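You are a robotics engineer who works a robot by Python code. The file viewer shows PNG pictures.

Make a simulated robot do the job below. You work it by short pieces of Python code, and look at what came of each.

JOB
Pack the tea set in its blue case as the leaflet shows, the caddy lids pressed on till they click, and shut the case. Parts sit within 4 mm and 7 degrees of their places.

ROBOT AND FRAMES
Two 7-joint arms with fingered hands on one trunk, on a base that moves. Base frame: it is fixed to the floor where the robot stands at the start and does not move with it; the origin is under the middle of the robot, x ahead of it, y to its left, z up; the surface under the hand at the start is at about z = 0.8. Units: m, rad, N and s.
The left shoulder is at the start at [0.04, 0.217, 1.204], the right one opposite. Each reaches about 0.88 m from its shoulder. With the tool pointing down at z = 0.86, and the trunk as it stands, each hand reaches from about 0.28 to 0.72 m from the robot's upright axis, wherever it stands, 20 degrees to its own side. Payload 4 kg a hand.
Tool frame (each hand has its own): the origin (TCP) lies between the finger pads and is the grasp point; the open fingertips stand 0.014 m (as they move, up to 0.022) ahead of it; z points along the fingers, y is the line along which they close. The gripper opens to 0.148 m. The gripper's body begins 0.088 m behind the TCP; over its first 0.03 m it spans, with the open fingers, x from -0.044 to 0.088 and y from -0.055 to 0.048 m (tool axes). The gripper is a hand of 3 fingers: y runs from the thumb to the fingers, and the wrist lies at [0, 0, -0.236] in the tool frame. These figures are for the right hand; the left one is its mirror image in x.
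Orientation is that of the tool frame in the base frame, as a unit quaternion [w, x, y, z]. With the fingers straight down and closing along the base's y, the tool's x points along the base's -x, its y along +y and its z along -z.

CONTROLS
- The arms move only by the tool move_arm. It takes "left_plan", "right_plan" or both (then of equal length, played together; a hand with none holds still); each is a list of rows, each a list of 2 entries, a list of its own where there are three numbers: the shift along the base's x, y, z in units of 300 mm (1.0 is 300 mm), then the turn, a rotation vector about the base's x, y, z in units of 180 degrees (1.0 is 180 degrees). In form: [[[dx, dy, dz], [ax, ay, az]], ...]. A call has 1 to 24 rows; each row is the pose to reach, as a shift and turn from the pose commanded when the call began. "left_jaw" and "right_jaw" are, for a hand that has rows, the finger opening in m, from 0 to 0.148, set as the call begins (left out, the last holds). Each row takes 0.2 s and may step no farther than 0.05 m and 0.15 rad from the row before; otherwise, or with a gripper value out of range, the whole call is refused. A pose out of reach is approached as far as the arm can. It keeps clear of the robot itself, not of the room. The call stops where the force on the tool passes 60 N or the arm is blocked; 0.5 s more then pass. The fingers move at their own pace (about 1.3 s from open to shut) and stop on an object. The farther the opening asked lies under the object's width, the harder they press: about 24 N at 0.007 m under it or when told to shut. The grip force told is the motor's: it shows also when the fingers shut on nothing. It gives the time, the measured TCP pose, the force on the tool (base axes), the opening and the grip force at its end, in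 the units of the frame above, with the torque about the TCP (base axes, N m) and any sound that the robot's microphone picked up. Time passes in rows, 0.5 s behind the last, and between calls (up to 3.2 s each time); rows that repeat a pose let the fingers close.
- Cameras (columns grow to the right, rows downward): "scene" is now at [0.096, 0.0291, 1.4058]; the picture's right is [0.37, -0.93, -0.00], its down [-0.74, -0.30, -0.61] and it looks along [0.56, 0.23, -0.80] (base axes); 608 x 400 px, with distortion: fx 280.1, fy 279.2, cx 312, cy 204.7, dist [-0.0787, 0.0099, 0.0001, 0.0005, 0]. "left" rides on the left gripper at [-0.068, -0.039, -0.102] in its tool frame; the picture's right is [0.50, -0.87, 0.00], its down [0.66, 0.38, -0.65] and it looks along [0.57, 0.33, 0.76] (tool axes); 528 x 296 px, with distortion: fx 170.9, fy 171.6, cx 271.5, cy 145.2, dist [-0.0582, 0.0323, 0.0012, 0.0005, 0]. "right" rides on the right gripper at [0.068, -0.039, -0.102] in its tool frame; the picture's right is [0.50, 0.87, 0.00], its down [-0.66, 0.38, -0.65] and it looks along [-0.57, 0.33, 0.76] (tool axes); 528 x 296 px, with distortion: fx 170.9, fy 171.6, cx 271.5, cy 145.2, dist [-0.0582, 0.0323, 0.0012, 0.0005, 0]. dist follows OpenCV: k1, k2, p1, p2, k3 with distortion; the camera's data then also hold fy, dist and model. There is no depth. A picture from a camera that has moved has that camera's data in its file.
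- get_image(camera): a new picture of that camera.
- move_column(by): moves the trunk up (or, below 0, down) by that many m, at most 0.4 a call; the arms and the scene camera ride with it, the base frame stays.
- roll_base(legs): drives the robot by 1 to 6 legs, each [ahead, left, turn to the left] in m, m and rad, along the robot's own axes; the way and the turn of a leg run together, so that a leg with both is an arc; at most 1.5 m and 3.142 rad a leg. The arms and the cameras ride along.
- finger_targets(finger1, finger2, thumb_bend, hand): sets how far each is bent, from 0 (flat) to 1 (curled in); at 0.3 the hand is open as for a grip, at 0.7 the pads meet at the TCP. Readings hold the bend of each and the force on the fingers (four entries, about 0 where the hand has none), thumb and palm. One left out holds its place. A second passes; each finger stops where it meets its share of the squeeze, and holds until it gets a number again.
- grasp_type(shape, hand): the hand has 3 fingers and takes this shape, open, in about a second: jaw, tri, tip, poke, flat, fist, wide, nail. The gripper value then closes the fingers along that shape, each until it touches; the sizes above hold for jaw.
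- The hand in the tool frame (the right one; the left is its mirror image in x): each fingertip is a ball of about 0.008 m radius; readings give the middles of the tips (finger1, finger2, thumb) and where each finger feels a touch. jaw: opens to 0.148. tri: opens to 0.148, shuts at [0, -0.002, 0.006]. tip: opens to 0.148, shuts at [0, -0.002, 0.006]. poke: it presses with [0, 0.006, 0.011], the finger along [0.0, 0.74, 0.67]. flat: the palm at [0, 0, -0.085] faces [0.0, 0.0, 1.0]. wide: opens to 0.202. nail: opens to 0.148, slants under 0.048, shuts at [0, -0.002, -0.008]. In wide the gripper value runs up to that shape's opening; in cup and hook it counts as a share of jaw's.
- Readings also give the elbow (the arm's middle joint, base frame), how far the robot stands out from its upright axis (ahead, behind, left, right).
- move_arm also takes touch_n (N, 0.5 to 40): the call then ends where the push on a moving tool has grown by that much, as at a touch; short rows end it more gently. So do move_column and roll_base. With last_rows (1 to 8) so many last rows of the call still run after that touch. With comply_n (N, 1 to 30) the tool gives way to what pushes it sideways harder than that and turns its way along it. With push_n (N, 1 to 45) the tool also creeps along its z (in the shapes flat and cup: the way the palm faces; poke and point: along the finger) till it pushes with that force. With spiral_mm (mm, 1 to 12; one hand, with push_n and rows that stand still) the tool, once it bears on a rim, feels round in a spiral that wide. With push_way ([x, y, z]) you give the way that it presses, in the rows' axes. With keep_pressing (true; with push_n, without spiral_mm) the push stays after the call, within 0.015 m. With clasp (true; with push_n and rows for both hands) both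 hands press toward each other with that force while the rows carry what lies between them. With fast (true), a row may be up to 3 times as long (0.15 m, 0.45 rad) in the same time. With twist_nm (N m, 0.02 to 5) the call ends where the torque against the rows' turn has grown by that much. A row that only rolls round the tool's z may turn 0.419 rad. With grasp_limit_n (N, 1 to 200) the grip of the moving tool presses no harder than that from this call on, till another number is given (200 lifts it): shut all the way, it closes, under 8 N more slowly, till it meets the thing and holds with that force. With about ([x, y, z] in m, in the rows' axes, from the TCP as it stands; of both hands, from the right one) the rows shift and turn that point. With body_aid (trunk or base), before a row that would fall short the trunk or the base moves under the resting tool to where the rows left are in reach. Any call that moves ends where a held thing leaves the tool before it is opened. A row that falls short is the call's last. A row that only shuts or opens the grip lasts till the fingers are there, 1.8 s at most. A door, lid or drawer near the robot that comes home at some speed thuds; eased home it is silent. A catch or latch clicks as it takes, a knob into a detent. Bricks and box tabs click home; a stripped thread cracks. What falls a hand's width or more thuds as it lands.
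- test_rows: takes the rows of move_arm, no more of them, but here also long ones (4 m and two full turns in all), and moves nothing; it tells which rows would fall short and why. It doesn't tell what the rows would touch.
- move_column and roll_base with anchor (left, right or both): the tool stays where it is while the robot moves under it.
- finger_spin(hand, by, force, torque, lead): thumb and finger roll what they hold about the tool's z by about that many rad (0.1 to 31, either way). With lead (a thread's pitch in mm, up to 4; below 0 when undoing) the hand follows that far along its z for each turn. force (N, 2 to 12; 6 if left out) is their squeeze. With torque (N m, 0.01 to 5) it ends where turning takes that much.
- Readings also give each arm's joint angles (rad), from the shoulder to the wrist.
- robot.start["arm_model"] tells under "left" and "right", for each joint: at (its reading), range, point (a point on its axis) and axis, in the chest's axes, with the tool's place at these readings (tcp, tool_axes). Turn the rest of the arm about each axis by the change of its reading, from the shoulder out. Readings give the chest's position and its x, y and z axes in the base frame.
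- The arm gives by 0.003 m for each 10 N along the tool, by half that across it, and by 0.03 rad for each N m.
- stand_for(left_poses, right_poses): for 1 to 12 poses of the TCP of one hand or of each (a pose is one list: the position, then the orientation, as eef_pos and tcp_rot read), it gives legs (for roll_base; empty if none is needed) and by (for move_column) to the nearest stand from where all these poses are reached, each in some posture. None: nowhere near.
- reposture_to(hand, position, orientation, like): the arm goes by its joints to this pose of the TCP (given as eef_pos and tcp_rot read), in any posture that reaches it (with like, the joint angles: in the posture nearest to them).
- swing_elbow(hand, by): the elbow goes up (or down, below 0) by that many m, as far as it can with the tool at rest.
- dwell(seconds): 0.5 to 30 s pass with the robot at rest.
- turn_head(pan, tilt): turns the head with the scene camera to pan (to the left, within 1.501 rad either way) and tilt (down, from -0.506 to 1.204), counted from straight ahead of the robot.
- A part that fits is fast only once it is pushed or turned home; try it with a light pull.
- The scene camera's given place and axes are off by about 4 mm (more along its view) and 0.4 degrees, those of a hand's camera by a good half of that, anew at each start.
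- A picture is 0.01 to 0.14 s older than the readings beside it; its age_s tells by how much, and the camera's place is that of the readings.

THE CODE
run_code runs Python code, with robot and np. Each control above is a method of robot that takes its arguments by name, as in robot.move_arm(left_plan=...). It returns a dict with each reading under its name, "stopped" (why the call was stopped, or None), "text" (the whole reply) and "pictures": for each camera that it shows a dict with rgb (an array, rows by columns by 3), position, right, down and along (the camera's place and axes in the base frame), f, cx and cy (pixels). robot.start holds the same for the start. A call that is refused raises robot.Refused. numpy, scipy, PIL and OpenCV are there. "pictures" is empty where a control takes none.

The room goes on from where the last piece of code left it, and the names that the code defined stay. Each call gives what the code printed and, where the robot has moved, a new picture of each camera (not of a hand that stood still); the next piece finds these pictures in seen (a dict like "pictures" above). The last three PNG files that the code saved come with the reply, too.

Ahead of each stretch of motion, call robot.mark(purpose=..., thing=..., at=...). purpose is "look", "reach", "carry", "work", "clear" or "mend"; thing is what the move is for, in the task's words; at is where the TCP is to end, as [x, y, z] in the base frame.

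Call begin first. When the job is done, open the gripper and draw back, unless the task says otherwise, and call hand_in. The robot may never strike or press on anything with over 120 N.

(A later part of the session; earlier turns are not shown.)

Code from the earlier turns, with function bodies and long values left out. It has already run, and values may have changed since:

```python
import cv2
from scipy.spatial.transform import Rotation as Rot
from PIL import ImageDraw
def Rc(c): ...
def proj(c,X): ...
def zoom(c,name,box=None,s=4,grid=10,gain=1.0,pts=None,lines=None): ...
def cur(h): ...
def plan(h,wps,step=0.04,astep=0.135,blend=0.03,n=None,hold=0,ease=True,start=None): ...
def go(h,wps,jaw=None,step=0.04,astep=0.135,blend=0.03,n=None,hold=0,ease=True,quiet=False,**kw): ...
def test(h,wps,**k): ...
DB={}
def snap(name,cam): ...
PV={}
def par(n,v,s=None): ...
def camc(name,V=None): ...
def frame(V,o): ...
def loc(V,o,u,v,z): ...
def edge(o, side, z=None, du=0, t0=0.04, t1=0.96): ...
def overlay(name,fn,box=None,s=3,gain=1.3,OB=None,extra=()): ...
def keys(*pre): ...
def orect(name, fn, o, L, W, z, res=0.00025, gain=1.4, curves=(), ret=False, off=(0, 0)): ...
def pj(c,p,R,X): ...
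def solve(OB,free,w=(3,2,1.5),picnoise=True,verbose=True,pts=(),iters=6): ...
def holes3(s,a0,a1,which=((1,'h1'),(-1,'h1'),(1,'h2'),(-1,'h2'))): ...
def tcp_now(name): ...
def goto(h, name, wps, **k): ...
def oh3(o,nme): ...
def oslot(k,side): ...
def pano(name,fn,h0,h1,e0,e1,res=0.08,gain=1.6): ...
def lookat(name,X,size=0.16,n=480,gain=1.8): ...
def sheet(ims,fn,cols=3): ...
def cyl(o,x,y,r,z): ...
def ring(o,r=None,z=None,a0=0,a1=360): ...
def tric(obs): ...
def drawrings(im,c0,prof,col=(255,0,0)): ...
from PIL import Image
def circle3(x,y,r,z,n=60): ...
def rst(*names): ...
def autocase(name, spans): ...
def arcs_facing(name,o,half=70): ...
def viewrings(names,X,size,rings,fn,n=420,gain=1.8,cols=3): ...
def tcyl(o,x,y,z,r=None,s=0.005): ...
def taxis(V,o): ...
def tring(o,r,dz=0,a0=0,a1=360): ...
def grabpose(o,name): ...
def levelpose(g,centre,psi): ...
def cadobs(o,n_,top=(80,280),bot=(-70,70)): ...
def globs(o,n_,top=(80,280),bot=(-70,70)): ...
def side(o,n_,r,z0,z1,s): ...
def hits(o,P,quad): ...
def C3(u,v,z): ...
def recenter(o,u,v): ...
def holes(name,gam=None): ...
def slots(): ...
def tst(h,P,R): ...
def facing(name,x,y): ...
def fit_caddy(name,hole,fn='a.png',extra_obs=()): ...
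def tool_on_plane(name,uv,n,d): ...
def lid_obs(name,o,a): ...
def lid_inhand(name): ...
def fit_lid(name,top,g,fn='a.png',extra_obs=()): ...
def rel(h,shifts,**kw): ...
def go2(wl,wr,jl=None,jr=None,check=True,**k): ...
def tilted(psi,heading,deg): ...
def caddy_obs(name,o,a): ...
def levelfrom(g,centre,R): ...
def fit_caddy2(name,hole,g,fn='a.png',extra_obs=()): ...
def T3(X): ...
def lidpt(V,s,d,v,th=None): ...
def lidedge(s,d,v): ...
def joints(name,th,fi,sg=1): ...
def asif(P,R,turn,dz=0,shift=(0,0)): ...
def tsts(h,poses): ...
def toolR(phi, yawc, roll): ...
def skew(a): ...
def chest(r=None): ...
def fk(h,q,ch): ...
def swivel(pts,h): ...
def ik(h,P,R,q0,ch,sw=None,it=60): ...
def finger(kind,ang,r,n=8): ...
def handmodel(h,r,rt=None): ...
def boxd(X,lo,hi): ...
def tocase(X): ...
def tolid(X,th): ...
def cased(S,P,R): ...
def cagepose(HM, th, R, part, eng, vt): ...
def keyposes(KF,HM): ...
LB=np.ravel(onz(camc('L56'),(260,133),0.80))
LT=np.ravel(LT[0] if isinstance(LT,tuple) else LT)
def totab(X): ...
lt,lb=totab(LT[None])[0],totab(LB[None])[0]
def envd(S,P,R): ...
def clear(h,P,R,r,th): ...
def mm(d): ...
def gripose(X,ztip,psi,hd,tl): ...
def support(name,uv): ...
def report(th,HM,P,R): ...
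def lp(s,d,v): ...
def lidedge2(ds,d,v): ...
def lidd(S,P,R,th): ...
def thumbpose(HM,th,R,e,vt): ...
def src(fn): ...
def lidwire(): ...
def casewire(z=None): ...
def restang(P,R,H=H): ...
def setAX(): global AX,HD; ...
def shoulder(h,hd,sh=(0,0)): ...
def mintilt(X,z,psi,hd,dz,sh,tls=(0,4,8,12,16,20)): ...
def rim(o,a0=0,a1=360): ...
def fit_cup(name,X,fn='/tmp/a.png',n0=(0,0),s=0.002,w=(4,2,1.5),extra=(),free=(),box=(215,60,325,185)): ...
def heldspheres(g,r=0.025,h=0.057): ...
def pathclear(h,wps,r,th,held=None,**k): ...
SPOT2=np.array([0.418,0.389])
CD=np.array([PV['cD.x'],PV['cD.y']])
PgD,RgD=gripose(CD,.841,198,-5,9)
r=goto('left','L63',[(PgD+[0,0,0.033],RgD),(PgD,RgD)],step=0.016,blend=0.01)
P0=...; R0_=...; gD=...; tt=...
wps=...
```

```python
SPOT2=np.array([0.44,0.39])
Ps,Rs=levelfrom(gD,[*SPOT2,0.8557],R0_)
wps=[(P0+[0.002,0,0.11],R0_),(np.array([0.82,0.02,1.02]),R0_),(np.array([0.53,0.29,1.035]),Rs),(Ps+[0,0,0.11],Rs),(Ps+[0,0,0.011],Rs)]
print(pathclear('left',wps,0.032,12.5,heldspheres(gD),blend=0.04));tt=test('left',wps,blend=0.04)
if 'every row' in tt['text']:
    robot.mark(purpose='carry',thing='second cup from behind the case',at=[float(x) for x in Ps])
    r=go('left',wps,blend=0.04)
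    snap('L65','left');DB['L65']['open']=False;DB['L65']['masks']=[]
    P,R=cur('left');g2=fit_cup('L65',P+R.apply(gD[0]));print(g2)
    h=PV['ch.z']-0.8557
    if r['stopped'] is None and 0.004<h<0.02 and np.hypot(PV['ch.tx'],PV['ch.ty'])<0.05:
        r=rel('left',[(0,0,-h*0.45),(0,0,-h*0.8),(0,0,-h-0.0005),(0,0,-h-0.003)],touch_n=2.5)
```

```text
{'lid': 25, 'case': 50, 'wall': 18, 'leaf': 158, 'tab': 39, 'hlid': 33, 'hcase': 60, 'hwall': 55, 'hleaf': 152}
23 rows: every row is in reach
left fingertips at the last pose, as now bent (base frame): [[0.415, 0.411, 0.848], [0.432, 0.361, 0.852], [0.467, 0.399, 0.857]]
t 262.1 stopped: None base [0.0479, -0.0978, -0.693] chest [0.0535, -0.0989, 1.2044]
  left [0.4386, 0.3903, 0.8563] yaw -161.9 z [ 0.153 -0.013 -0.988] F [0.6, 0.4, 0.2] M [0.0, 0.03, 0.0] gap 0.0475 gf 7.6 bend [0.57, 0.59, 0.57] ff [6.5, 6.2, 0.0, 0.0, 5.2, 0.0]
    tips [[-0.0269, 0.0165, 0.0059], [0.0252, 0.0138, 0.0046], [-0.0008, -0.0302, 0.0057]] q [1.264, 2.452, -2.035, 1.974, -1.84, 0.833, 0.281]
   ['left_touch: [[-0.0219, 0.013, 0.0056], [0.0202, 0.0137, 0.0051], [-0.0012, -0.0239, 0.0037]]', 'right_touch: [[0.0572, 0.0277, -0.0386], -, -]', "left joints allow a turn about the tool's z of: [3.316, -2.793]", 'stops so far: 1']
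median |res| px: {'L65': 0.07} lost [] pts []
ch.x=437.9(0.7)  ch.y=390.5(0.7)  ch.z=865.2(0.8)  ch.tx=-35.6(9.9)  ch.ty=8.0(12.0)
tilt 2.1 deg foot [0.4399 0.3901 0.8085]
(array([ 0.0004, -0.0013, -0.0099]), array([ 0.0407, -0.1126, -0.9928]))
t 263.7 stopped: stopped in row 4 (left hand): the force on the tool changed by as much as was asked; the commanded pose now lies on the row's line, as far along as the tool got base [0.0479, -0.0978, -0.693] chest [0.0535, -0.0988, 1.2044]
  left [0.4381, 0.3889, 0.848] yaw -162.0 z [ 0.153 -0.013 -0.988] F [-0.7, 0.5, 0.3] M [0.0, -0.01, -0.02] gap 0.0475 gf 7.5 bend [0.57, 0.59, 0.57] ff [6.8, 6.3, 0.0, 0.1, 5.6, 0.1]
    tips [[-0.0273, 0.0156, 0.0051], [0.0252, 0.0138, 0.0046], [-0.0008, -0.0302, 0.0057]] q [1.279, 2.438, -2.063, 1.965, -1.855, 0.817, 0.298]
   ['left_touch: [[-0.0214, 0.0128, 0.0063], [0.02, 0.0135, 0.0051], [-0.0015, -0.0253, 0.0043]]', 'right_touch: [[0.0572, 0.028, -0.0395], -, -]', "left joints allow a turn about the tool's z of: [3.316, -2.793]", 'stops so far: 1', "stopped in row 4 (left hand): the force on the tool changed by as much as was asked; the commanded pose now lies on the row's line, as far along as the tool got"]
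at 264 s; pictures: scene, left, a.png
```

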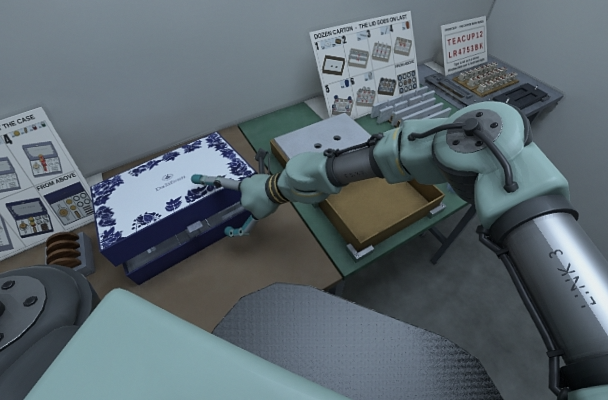

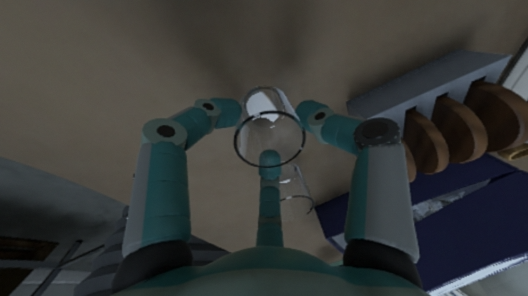

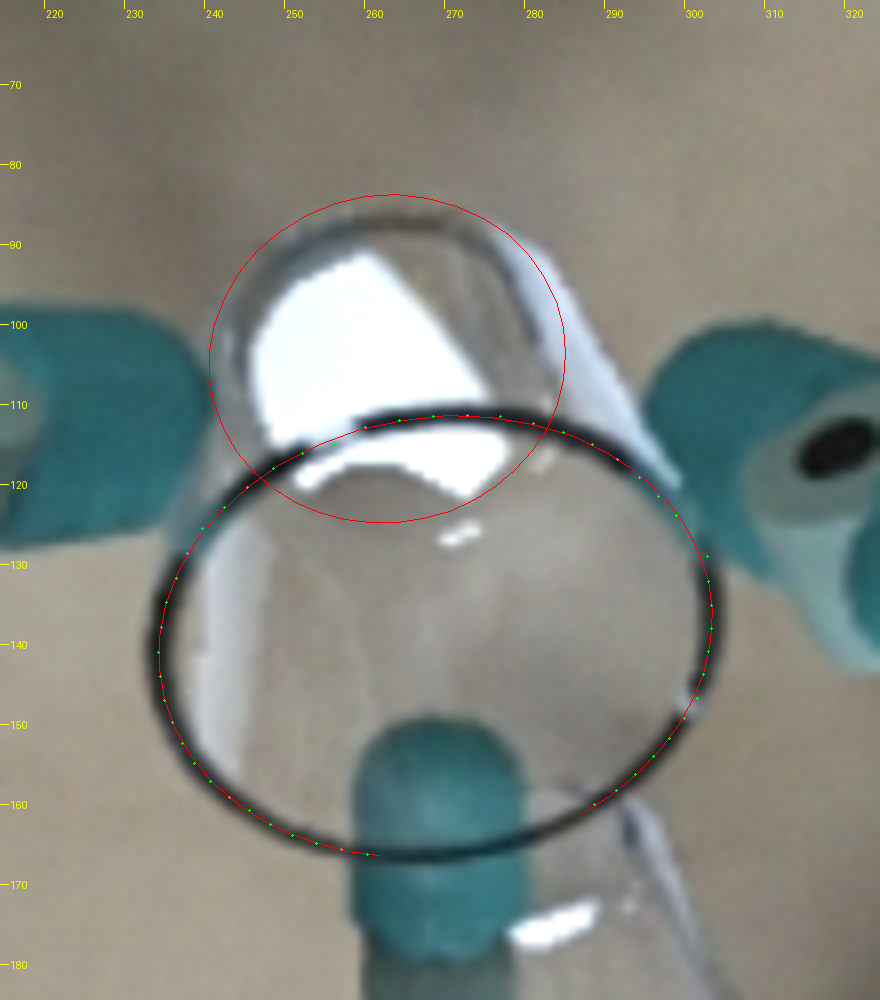

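```python
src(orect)
ims=[lookat(n,[0.823,0.222,0.805],0.13,400,1.8) for n in ('L56','L57','L58','L59')]
sheet(ims,'/tmp/a.png',4)
# leaflet plane
print(lt,lb,LT,LB)
tabc,te1,te2=frame(PV,'tab')
def leafpt(v,s):
    u=lb[0]+(lt[0]-lb[0])*s;z=lb[2]+(lt[2]-lb[2])*s
    return np.c_[tabc[0]+u*te1[0]+v*te2[0],tabc[1]+u*te1[1]+v*te2[1],z]
res=[]
for n in DB:
    c=camc(n);X=leafpt(np.array([0.07]),np.array([0.45]));q=(X-c['position'])@Rc(c)
    if q[0,2]>0.03 and np.hypot(q[0,0],q[0,1])<1.6*q[0,2]:
        X2=leafpt(np.array([0.07,0.08,0.07]),np.array([0.45,0.45,0.483]));uv=proj(c,X2);H,W=c['rgb'].shape[:2]
        if 0<uv[0,0]<W and 0<uv[0,1]<H: res.append((round(float(abs(np.cross(uv[1]-uv[0],uv[2]-uv[0]))**.5),1),n))
print(sorted(res)[::-1][:16])
def leafim(n,v0=0.125,v1=0.01,s0=0.0,s1=1.0,N=260,gain=1.3):
    c=camc(n);M=int(N*0.3*(s1-s0)/(v0-v1));S,V=np.meshgrid(np.linspace(s1,s0,M),np.linspace(v0,v1,N),indexing='ij')
    uv=proj(c,leafpt(V.ravel(),S.ravel())).reshape(M,N,2).astype(np.float32)
    im=Image.fromarray(np.clip(cv2.remap(np.asarray(c['rgb']).astype(np.uint8),uv[...,0],uv[...,1],cv2.INTER_CUBIC)*gain,0,255).astype(np.uint8));ImageDraw.Draw(im).text((2,2),n,fill=(255,0,0));return im
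sheet([leafim(n) for _,n in sorted(res)[::-1][:12]],'/tmp/b.png',6)
```

```text
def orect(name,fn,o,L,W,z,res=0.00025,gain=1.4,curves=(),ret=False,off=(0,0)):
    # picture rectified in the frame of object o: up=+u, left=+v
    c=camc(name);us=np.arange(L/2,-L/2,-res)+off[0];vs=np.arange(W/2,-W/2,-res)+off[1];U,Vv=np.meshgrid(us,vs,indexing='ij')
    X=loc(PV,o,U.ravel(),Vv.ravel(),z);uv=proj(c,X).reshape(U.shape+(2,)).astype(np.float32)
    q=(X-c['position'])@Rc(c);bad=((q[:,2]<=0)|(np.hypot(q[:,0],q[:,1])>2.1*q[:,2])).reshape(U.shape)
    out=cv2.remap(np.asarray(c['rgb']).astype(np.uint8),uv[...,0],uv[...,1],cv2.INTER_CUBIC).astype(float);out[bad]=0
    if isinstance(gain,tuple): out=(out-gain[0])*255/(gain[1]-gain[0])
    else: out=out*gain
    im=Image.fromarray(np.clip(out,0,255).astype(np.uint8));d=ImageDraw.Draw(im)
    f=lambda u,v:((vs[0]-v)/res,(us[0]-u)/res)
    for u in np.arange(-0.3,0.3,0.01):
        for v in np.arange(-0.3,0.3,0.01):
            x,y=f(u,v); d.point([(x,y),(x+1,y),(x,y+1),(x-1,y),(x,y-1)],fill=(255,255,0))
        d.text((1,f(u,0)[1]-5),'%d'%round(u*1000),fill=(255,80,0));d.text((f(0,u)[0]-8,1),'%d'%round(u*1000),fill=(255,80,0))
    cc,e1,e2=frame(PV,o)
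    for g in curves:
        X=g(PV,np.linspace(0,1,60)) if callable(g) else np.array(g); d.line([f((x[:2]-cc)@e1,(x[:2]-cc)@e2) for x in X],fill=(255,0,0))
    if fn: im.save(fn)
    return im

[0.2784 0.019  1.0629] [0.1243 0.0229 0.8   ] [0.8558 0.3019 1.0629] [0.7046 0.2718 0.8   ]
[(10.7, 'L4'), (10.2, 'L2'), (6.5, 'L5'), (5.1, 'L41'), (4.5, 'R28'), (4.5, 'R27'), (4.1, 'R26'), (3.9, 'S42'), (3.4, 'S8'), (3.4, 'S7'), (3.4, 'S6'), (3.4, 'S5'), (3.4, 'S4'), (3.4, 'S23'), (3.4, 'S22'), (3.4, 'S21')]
at 264 s; pictures: a.png, b.png
```

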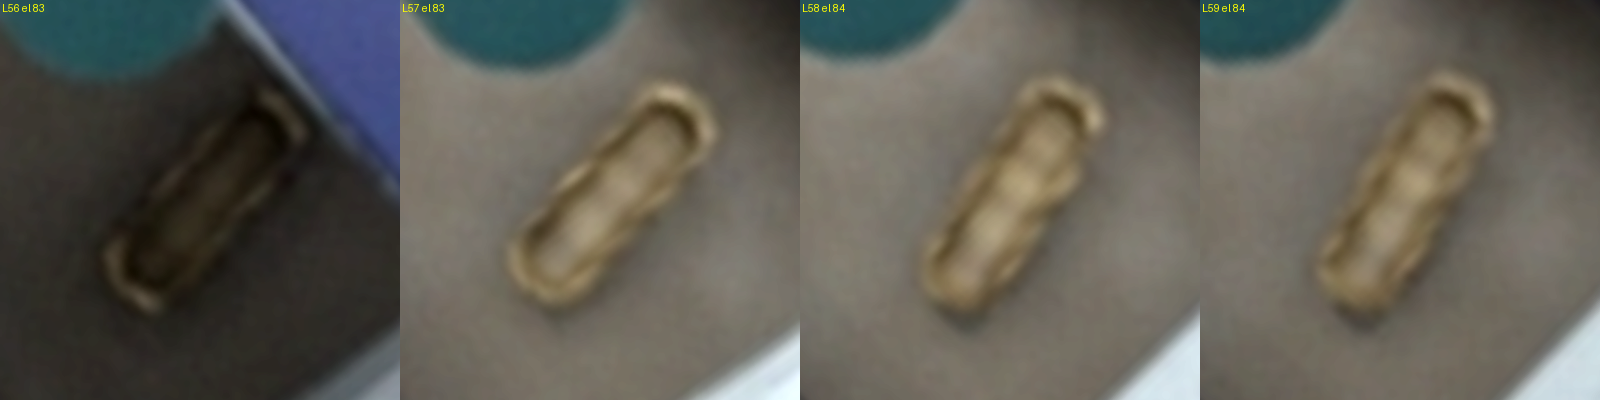

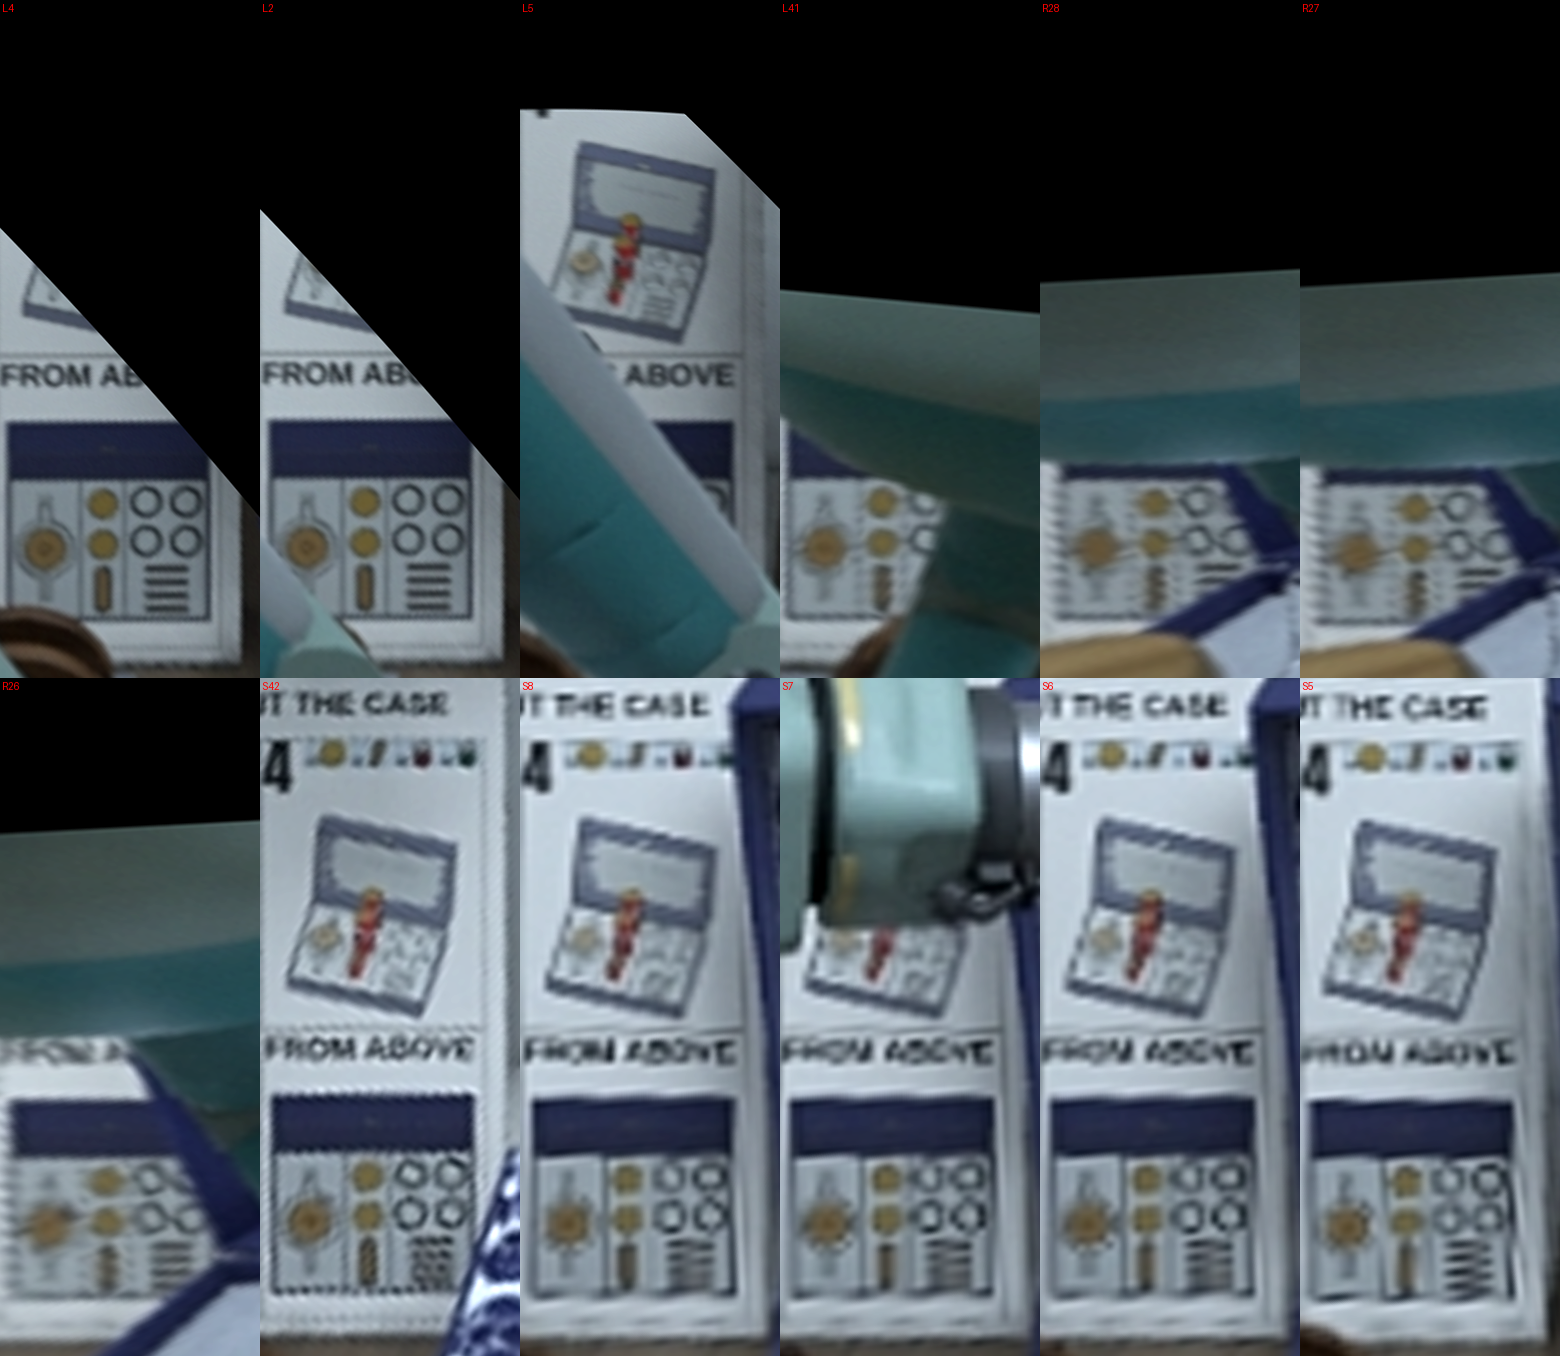

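```python
t=np.linspace(0,1,40)
par('sc.x',0.823,0.005);par('sc.y',0.222,0.005);par('sc.a',np.radians(22.5),0.1)
sheet([orect(n,None,'sc',0.12,0.07,0.811,0.00025,1.8) for n in ('L57','L58','L59')],'/tmp/a.png',3)
P0,R0_=cur('left')
for tl in (0,2,4):
    PgS,RgS=gripose(np.array([0.823,0.222])+0.007*np.array([np.cos(np.radians(112.5)),np.sin(np.radians(112.5))]),.809,112.5,20,tl)
    print(tl,tst('left',PgS,RgS),mm(clear('left',PgS,RgS,0.037,12.5)))
```

```text
0 every row is in reach {'lid': 25, 'case': 29, 'wall': 1, 'leaf': 9, 'tab': 2}
2 every row is in reach {'lid': 24, 'case': 27, 'wall': 5, 'leaf': 10, 'tab': 1}
4 every row is in reach {'lid': 21, 'case': 25, 'wall': 9, 'leaf': 11, 'tab': 0}
at 264 s; pictures: scene, a.png
```

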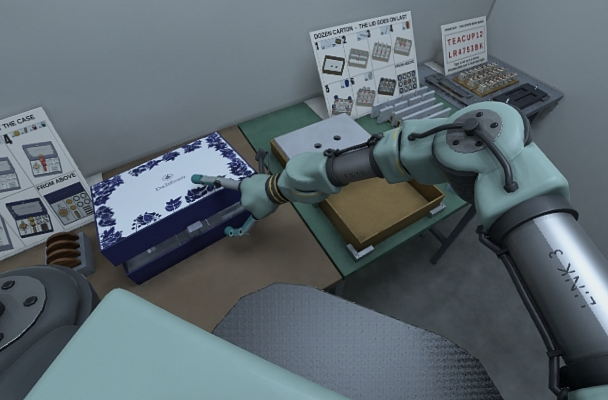

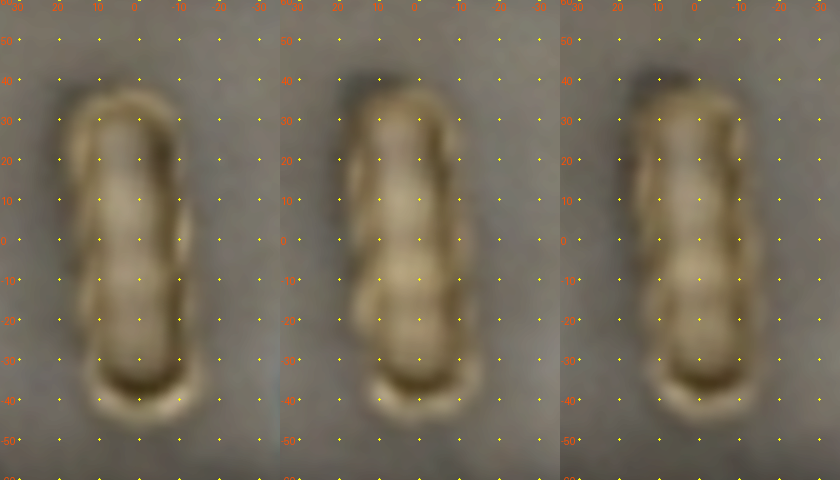

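```python
def scoopgrip(c,a,zt,tl,du=0.0):
    ev=np.array([np.cos(np.radians(a+90)),np.sin(np.radians(a+90))]);eu=np.array([ev[1],-ev[0]])
    return gripose(np.array(c)+0.007*ev+du*eu,zt,a+90,a,tl)
PgS,RgS=scoopgrip([0.8191,0.221],24.5,.810,5)
print(tst('left',PgS,RgS),mm(clear('left',PgS,RgS,0.037,12.5)))
wps=[(P0+[0,0,0.08],R0_),(np.array([0.53,0.27,1.00]),tilted(160,10,7)),(np.array([0.70,0.19,1.00]),RgS),(PgS+[-0.008,-0.014,0.13],RgS),(PgS+[-0.004,-0.006,0.04],RgS)]
print(pathclear('left',wps,0.041,12.5,blend=0.035));tt=test('left',wps,blend=0.035)
```

```text
every row is in reach {'lid': 15, 'case': 19, 'wall': 14, 'leaf': 12, 'tab': 0}
{'lid': -1, 'case': 26, 'wall': 20, 'leaf': 18, 'tab': 38}
19 rows: every row is in reach
left fingertips at the last pose, as now bent (base frame): [[0.83, 0.248, 0.853], [0.783, 0.226, 0.848], [0.824, 0.195, 0.85]]
at 264 s; pictures: scene
```

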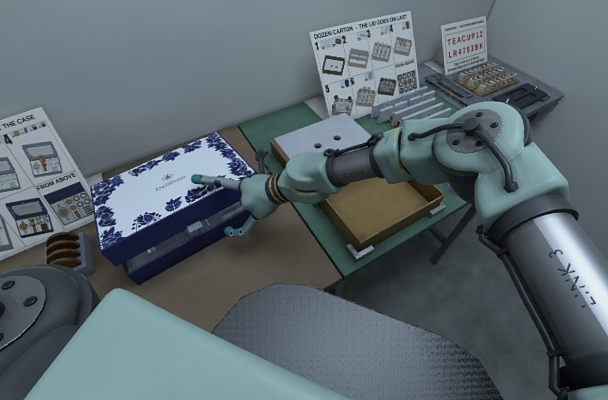

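```python
PV['lid.a']=np.radians(11.5)
rear=[lidedge(0,0,(-1,1)),lidedge(0,(0,1),1),lidedge(0,(0,1),-1),edge('case','u+',z=0.799)]
overlay('L63','/tmp/a.png',(0,0,400,296),3,2.0,OB=[],extra=lidwire()+rear)
overlay('L59','/tmp/b.png',(200,50,440,250),5,1.4,OB=[],extra=lidwire()+rear)
for off in ((0,0),(0.003,0),(0.003,-0.003)):
    o=np.r_[off,0]
    wps=[(P0+[0,0,0.08],R0_),(np.array([0.53,0.27,1.00]),tilted(160,10,7)),(np.array([0.70,0.20,1.00]),RgS),(PgS+o+[0,-0.004,0.16],RgS),(PgS+o+[0,0,0.04],RgS)]
    print(off,pathclear('left',wps,0.037,11.5,blend=0.03))
```

```text
(0, 0) {'lid': 7, 'case': 33, 'wall': 14, 'leaf': 12, 'tab': 38}
(0.003, 0) {'lid': 10, 'case': 35, 'wall': 11, 'leaf': 13, 'tab': 38}
(0.003, -0.003) {'lid': 9, 'case': 35, 'wall': 12, 'leaf': 16, 'tab': 38}
at 264 s; pictures: a.png, b.png
```

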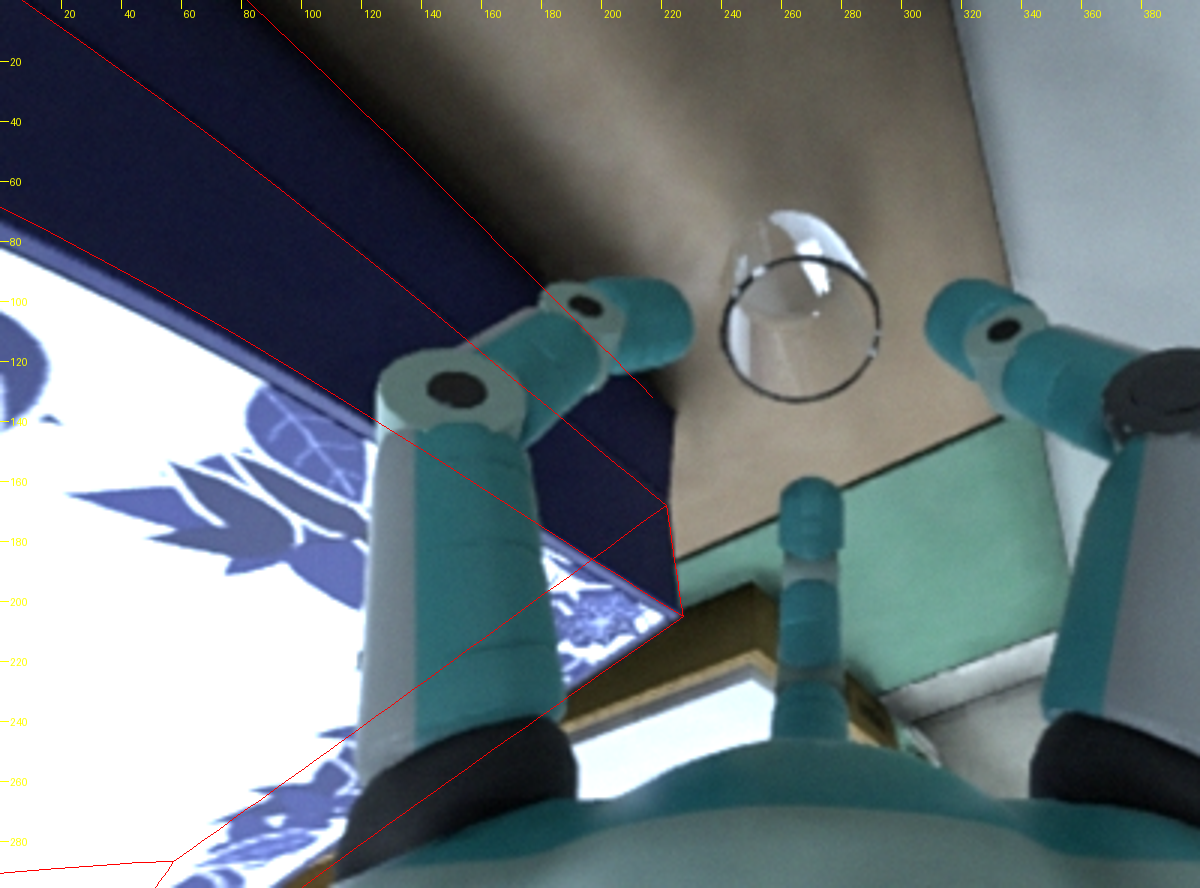

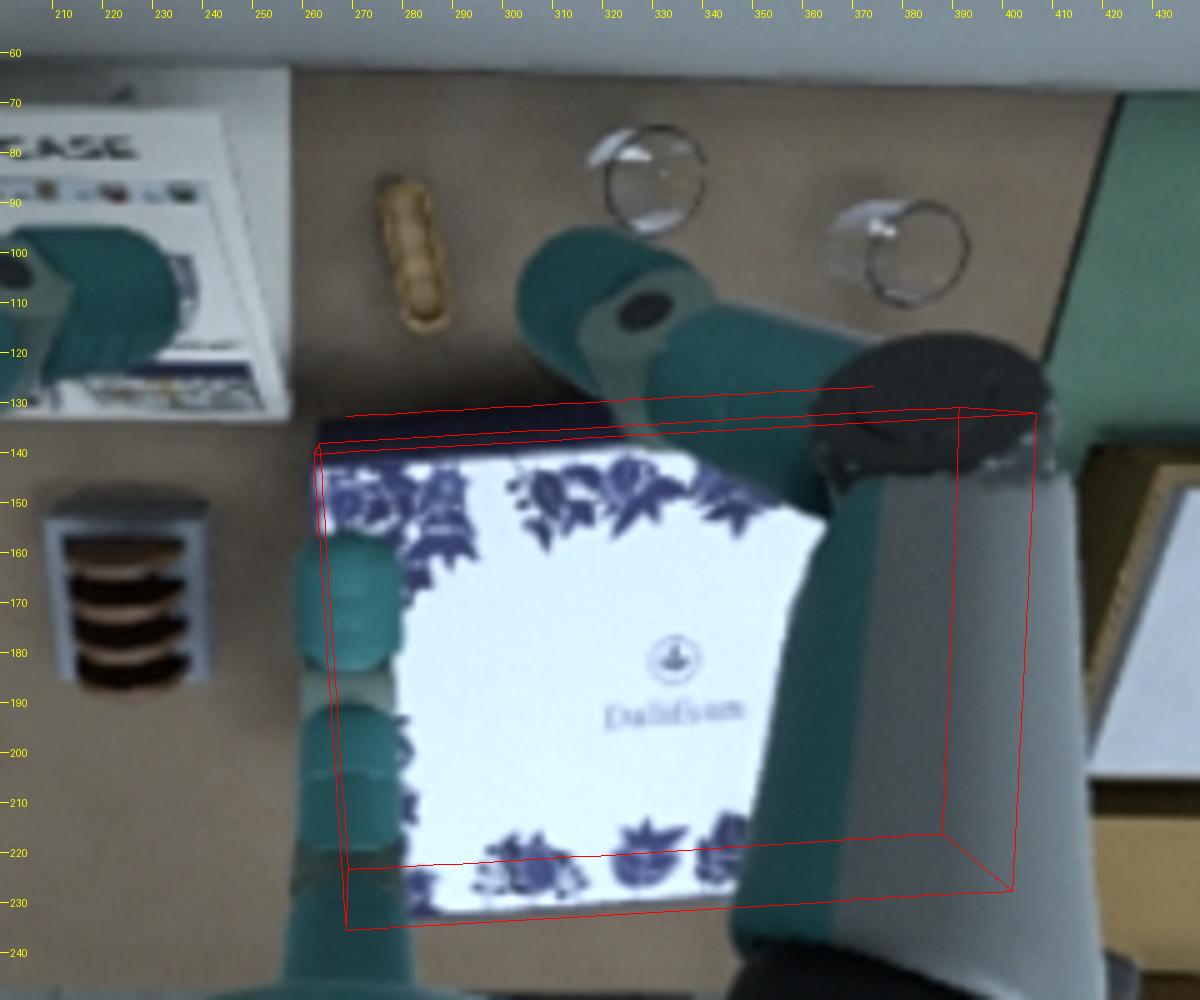

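```python
o=np.array([0.004,-0.001,0])
wps=[(P0+[0,0,0.08],R0_),(np.array([0.53,0.27,1.00]),tilted(160,10,7)),(np.array([0.70,0.20,1.00]),RgS),(PgS+o+[0,-0.004,0.16],RgS),(PgS+o+[0,0,0.038],RgS)]
print(pathclear('left',wps,0.039,11.5,blend=0.03));tt=test('left',wps,blend=0.03)
if 'every row' in tt['text']:
    robot.mark(purpose='clear',thing='second cup from behind the case',at=[float(x) for x in P0+[0,0,0.08]])
    go('left',[(None,None)],jaw=0.062,n=1,quiet=True)
    robot.mark(purpose='reach',thing='scoop',at=[float(x) for x in PgS])
    r=go('left',wps,blend=0.03)
    snap('L66','left');DB['L66']['open']=False;DB['L66']['masks']=[]
    zoom(camc('L66'),'/tmp/a.png',(200,20,340,190),7,10,2.0)
```

```text
{'lid': 10, 'case': 35, 'wall': 11, 'leaf': 14, 'tab': 38}
20 rows: every row is in reach
left fingertips at the last pose, as now bent (base frame): [[0.838, 0.253, 0.851], [0.791, 0.231, 0.846], [0.832, 0.2, 0.848]]
t 270.8 stopped: None base [0.0479, -0.0978, -0.693] chest [0.0539, -0.1009, 1.2032]
  left [0.8192, 0.2269, 0.8533] yaw 114.5 z [ 0.085  0.033 -0.996] F [0.3, 0.0, 0.1] M [0.0, -0.02, 0.01] gap 0.0612 gf 0.0 bend [0.54, 0.53, 0.54] ff [0.1, 0.0, 0.1, 0.1, 0.0, 0.1]
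    tips [[-0.0329, 0.0191, 0.0059], [0.0346, 0.0191, 0.0064], [-0.0003, -0.0394, 0.0064]] q [0.677, 1.23, -0.52, 0.824, -2.47, 1.735, -1.522]
   ['right_touch: [[0.0569, 0.0275, -0.0394], -, -]', "left joints allow a turn about the tool's z of: [1.571, -4.712]", 'stops so far: 1']
at 271 s; pictures: scene, left, a.png
```

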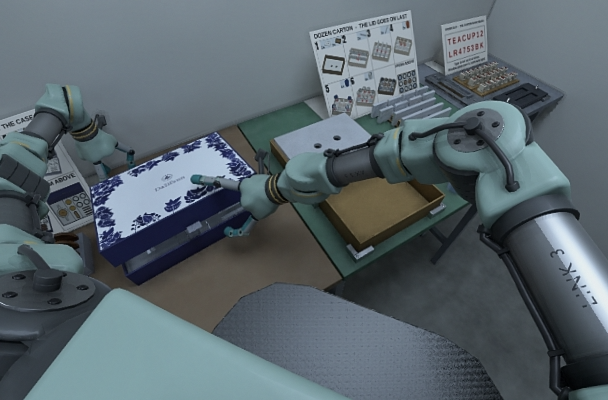

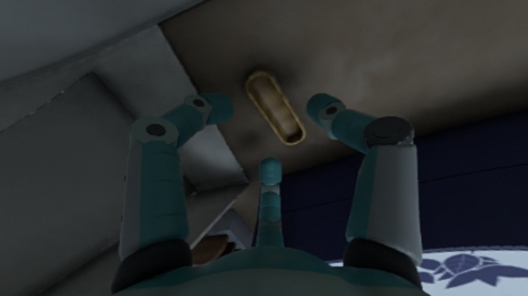

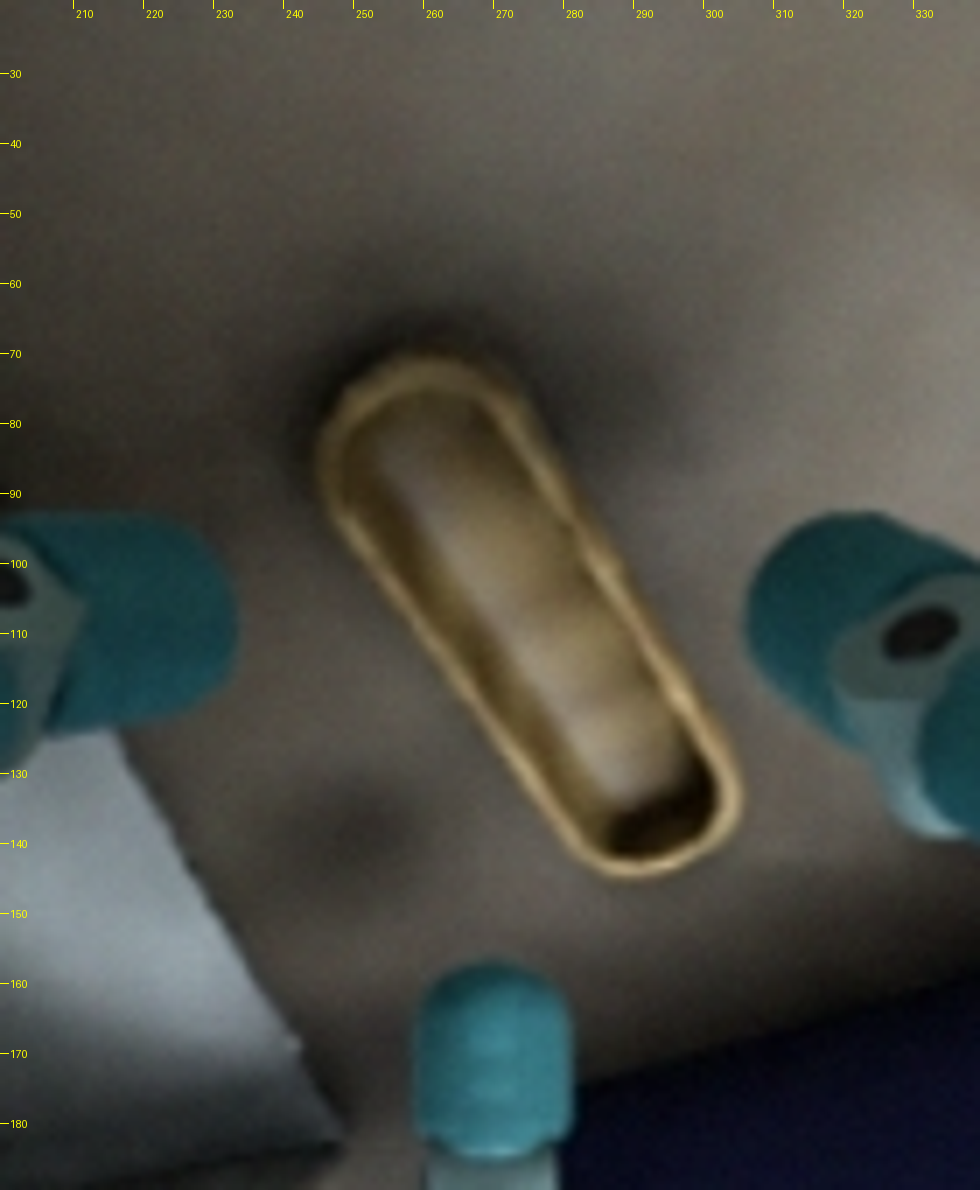

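```python
def rrect_uv(a,b,rc,t):
    # closed rounded rectangle, by arc length; starts at (+a,0) going counter-clockwise
    segs=[b-rc,np.pi/2*rc,2*(a-rc),np.pi/2*rc,2*(b-rc),np.pi/2*rc,2*(a-rc),np.pi/2*rc,b-rc];cs=np.r_[0,np.cumsum(segs)];s=(t%1)*cs[-1];u=np.zeros_like(s);v=u.copy()
    for i in range(9):
        m=(s>=cs[i])&(s<=cs[i+1]+1e-12);d=s[m]-cs[i]
        if i%2:
            k=i//2;an=k*np.pi/2+d/rc;u[m]=(a-rc)*(1 if k in(0,3) else -1)+rc*np.cos(an);v[m]=(b-rc)*(1 if k<2 else -1)+rc*np.sin(an)
        elif i==0: u[m]=a;v[m]=d
        elif i==2: u[m]=a-rc-d;v[m]=b
        elif i==4: u[m]=-a;v[m]=b-rc-d
        elif i==6: u[m]=-(a-rc)+d;v[m]=-b
        else: u[m]=a;v[m]=-(b-rc)+d
    return u,v
def srim(o,t0=0,t1=1,grow=0,z=None):
    def f(V,t):
        u,v=rrect_uv(V['scp.hl']+grow,V['scp.hw']+grow,V['scp.rc']+grow,t0+(t1-t0)*t);return loc(V,o,u,v,V[o+'.z'] if z is None else z)
    return f
par('sc.x',0.8191,0.005);par('sc.y',0.221,0.005);par('sc.a',np.radians(24.5),0.1);par('sc.z',0.812,0.005)
par('scp.hl',0.039,0.004);par('scp.hw',0.012,0.003);par('scp.rc',0.008,0.002)
sheet([orect('L66',None,'sc',0.11,0.06,z,0.0002,2.0,curves=[srim('sc')]) for z in (0.799,0.806,0.812,0.818)],'/tmp/b.png',4)
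OB=[(n,srim('sc'),dict(mode='bright',thr=1.5)) for n in ('L66','L59','L57')]
solve(OB,keys('sc','scp'),w=(4,2.5,1.5))
overlay('L66','/tmp/a.png',(230,55,320,160),9,2.0,extra=[srim('sc',z=0.799)])
```

```text
median |res| px: {'L57': 0.17, 'L59': 0.09, 'L66': 0.08} lost [] pts []
sc.x=825.8(0.7)  sc.y=218.0(0.5)  sc.a=27.13(0.28)  sc.z=830.8(1.7)  scp.hl=34.5(0.4)  scp.hw=10.7(0.2)  scp.rc=0.55(0.04)
at 271 s; pictures: b.png, a.png
```

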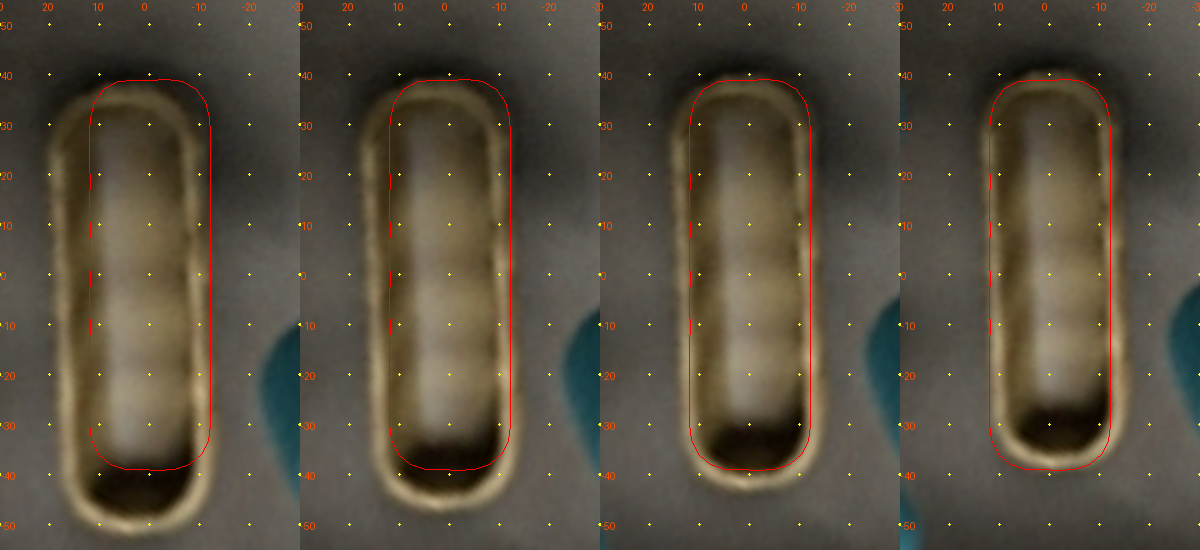

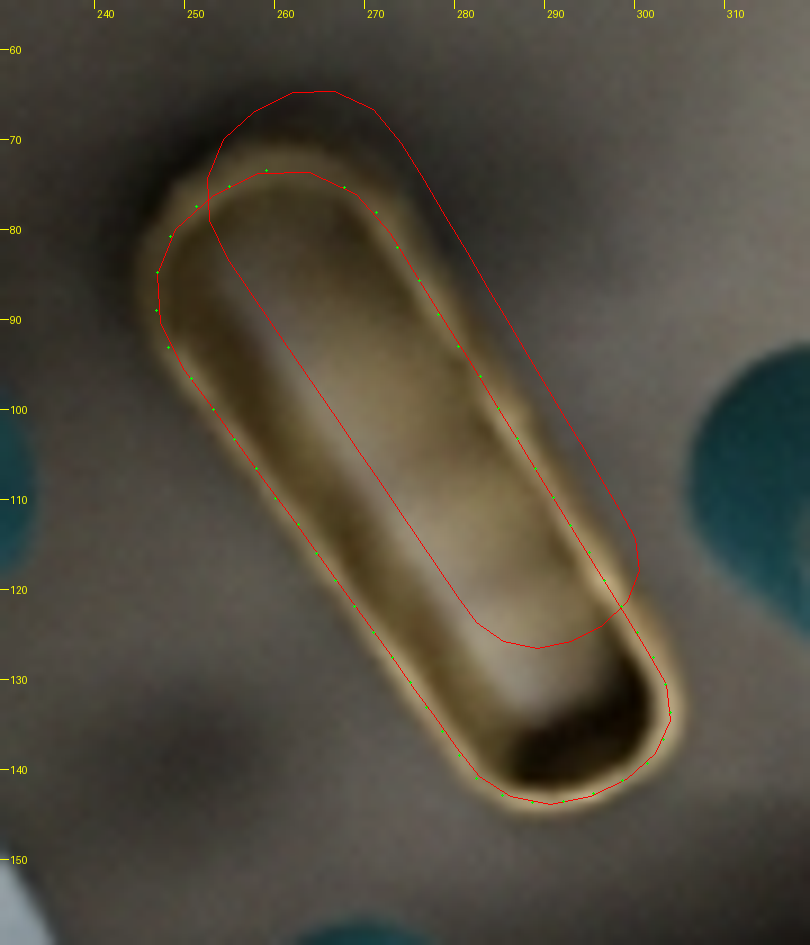

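```python
cands={}
for z in (0.809,0.815,0.821):
    rst('L66');par('sc.x',0.820,0.005);par('sc.y',0.221,0.005);par('sc.a',np.radians(26),0.1);par('sc.z',z,0.005)
    par('scp.hl',0.039,0.004);par('scp.hw',0.012,0.003);par('scp.rc',0.010,0.002)
    solve([('L66',srim('sc'),dict(mode='bright',thr=1.5))],['sc.x','sc.y','sc.a']+keys('scp'),w=(3,2,1.5),picnoise=False)
    cands[z]=srim('sc')(PV,np.linspace(0,1,50));cands[z,'p']={k:PV[k] for k in keys('sc','scp')}
rst('L59','L57')
ims=[]
for n in ('L62','S41','S40','L59','L57','L58'):
    im=lookat(n,[0.82,0.221,0.812],0.12,480,2.0);d=ImageDraw.Draw(im)
    for z,col in ((0.809,(255,0,0)),(0.815,(0,255,0)),(0.821,(0,128,255))):
        for x,y in im.fmap(cands[z]): d.ellipse([x-1,y-1,x+1,y+1],fill=col)
    ims.append(im)
sheet(ims,'/tmp/a.png',3)
res=[]
for n in DB:
    c=camc(n);X=C3(-0.07,0.0105,0.845)[None];q=(X-c['position'])@Rc(c)
    if n[0]!='S' and int(n[1:])>(14 if n[0]=='L' else 6) and q[0,2]>0.03 and np.hypot(q[0,0],q[0,1])<1.3*q[0,2]:
        uv=proj(c,X)[0]
        if 0<uv[0]<528 and 0<uv[1]<240: res.append((round(float(np.linalg.norm(q)),3),n,np.round(uv).tolist()))
print(sorted(res)[:20])
```

```text
median |res| px: {'L66': 0.06} lost [] pts []
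sc.x=815.4(0.2)  sc.y=221.2(0.1)  sc.a=27.10(0.29)  scp.hl=40.2(0.3)  scp.hw=12.6(0.1)  scp.rc=0.63(0.04)
median |res| px: {'L66': 0.07} lost [] pts []
sc.x=818.2(0.2)  sc.y=220.9(0.1)  sc.a=27.10(0.29)  scp.hl=38.6(0.3)  scp.hw=12.1(0.1)  scp.rc=0.61(0.04)
median |res| px: {'L66': 0.06} lost [] pts []
sc.x=821.1(0.2)  sc.y=220.6(0.1)  sc.a=27.10(0.29)  scp.hl=37.0(0.3)  scp.hw=11.6(0.1)  scp.rc=0.59(0.04)
[(0.123, 'L17', [159.0, 88.0]), (0.124, 'R27', [353.0, 55.0]), (0.125, 'R28', [354.0, 53.0]), (0.139, 'L16', [170.0, 78.0]), (0.168, 'R26', [340.0, 28.0]), (0.169, 'L55', [180.0, 88.0]), (0.178, 'L15', [189.0, 66.0]), (0.182, 'L54', [190.0, 81.0]), (0.223, 'L30', [214.0, 191.0]), (0.223, 'L40', [164.0, 118.0]), (0.239, 'L39', [175.0, 110.0]), (0.24, 'R35', [239.0, 97.0]), (0.243, 'L26', [327.0, 71.0]), (0.245, 'L34', [224.0, 163.0]), (0.246, 'L35', [226.0, 162.0]), (0.25, 'R33', [237.0, 94.0]), (0.253, 'L29', [223.0, 164.0]), (0.256, 'R34', [234.0, 94.0]), (0.274, 'L33', [234.0, 143.0]), (0.328, 'L32', [404.0, 219.0])]
at 271 s; pictures: a.png
```

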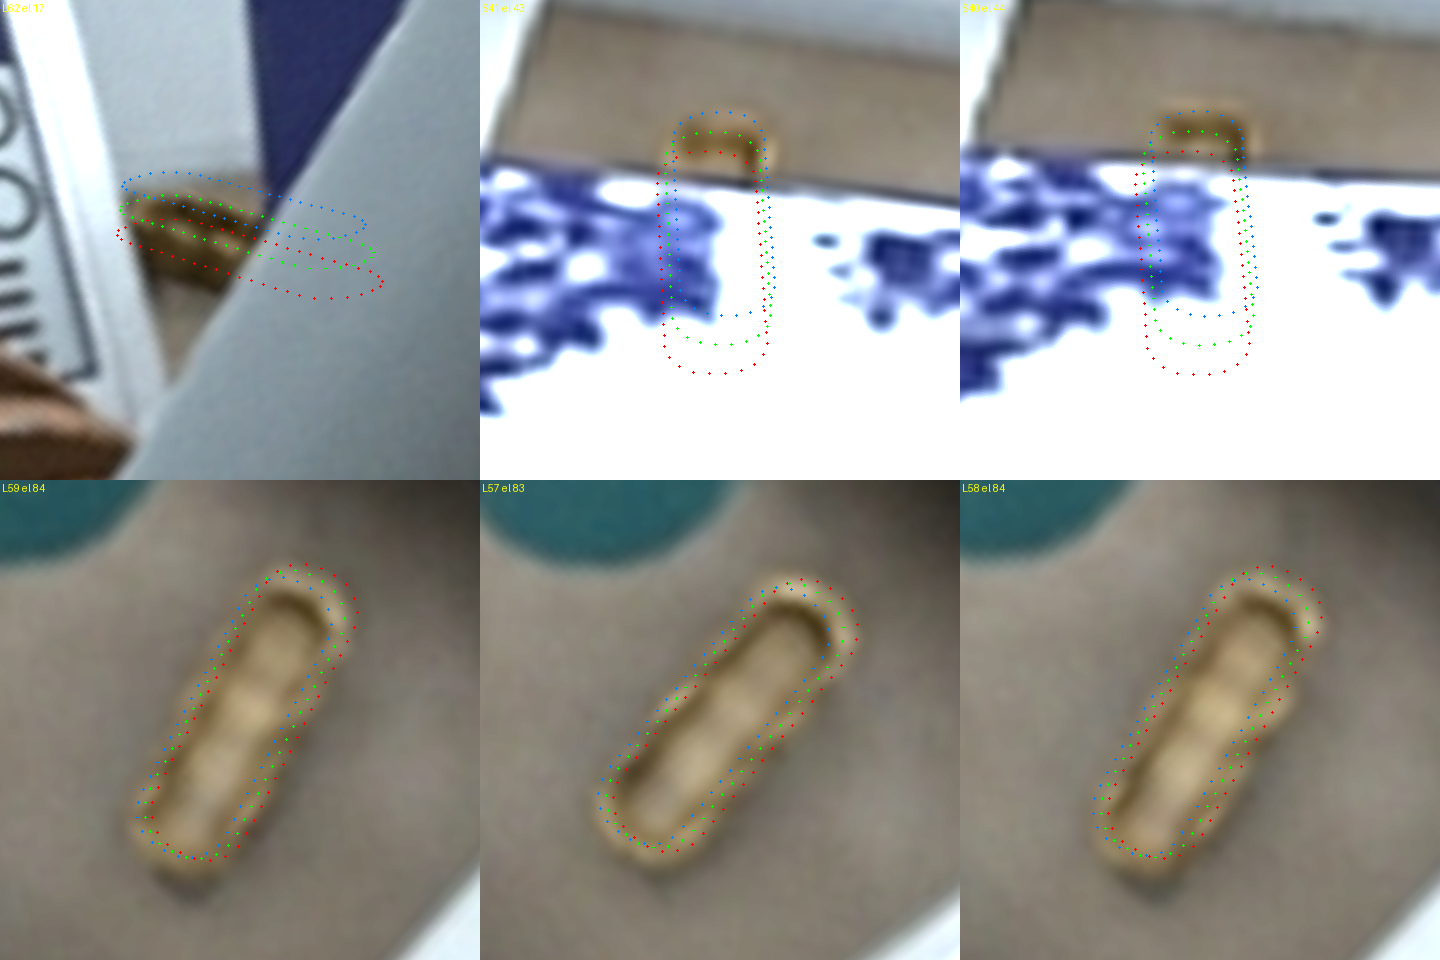

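```python
PV.update(cands[0.815,'p'])
ims=[orect(n,None,'case',0.11,0.06,0.845,0.0002,(60,230),off=(-0.07,0.0105)) for n in ('L17','L16','L15','L55','L54','R27','R26','L30','L40','L26')]
for im,n in zip(ims,('L17','L16','L15','L55','L54','R27','R26','L30','L40','L26')):
    c=tocase(np.array(camc(n)['position'])[None])[0];ImageDraw.Draw(im).text((30,15),n+' %.3f %.3f %.3f'%tuple(c),fill=(255,0,0))
sheet(ims,'/tmp/a.png',5)
print({k:round(PV[k],4) for k in PV if k.startswith(('i1.','i3.','j1.','j3.'))})
```

```text
{'i1.x': 0.3278, 'i1.y': 0.3294, 'i1.a': 0.1737, 'i1.L': 0.0751, 'i1.W': 0.2393, 'i1.z': 0.9198, 'i3.x': 0.3302, 'i3.y': 0.3297, 'i3.a': 0.1701, 'i3.L': 0.1394, 'i3.W': 0.238, 'i3.z': 0.8387, 'i1.h1': -0.0073, 'i1.h2': -0.0772, 'i1.hr': 0.025, 'i1.s0': 0.028, 'i1.s1': 0.1197, 'i1.sw': 0.014, 'j1.x': np.float64(0.6449), 'j1.y': np.float64(0.0581), 'j1.a': 1.8785, 'j1.L': 0.0749, 'j1.W': 0.2367, 'j1.z': 0.8448, 'i3.hu': 0.034, 'i3.h1': -0.0138, 'i3.h2': -0.0818, 'i3.hr': 0.0264, 'i3.sl': 0.0365, 'i3.sw': 0.0048, 'i3.s0': 0.0342, 'i3.sp': 0.023, 'j3.x': np.float64(0.6781), 'j3.y': np.float64(-0.0464), 'j3.a': 1.8785, 'j3.L': 0.1394, 'j3.W': 0.238, 'j3.z': 0.8448}
at 271 s; pictures: a.png
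```

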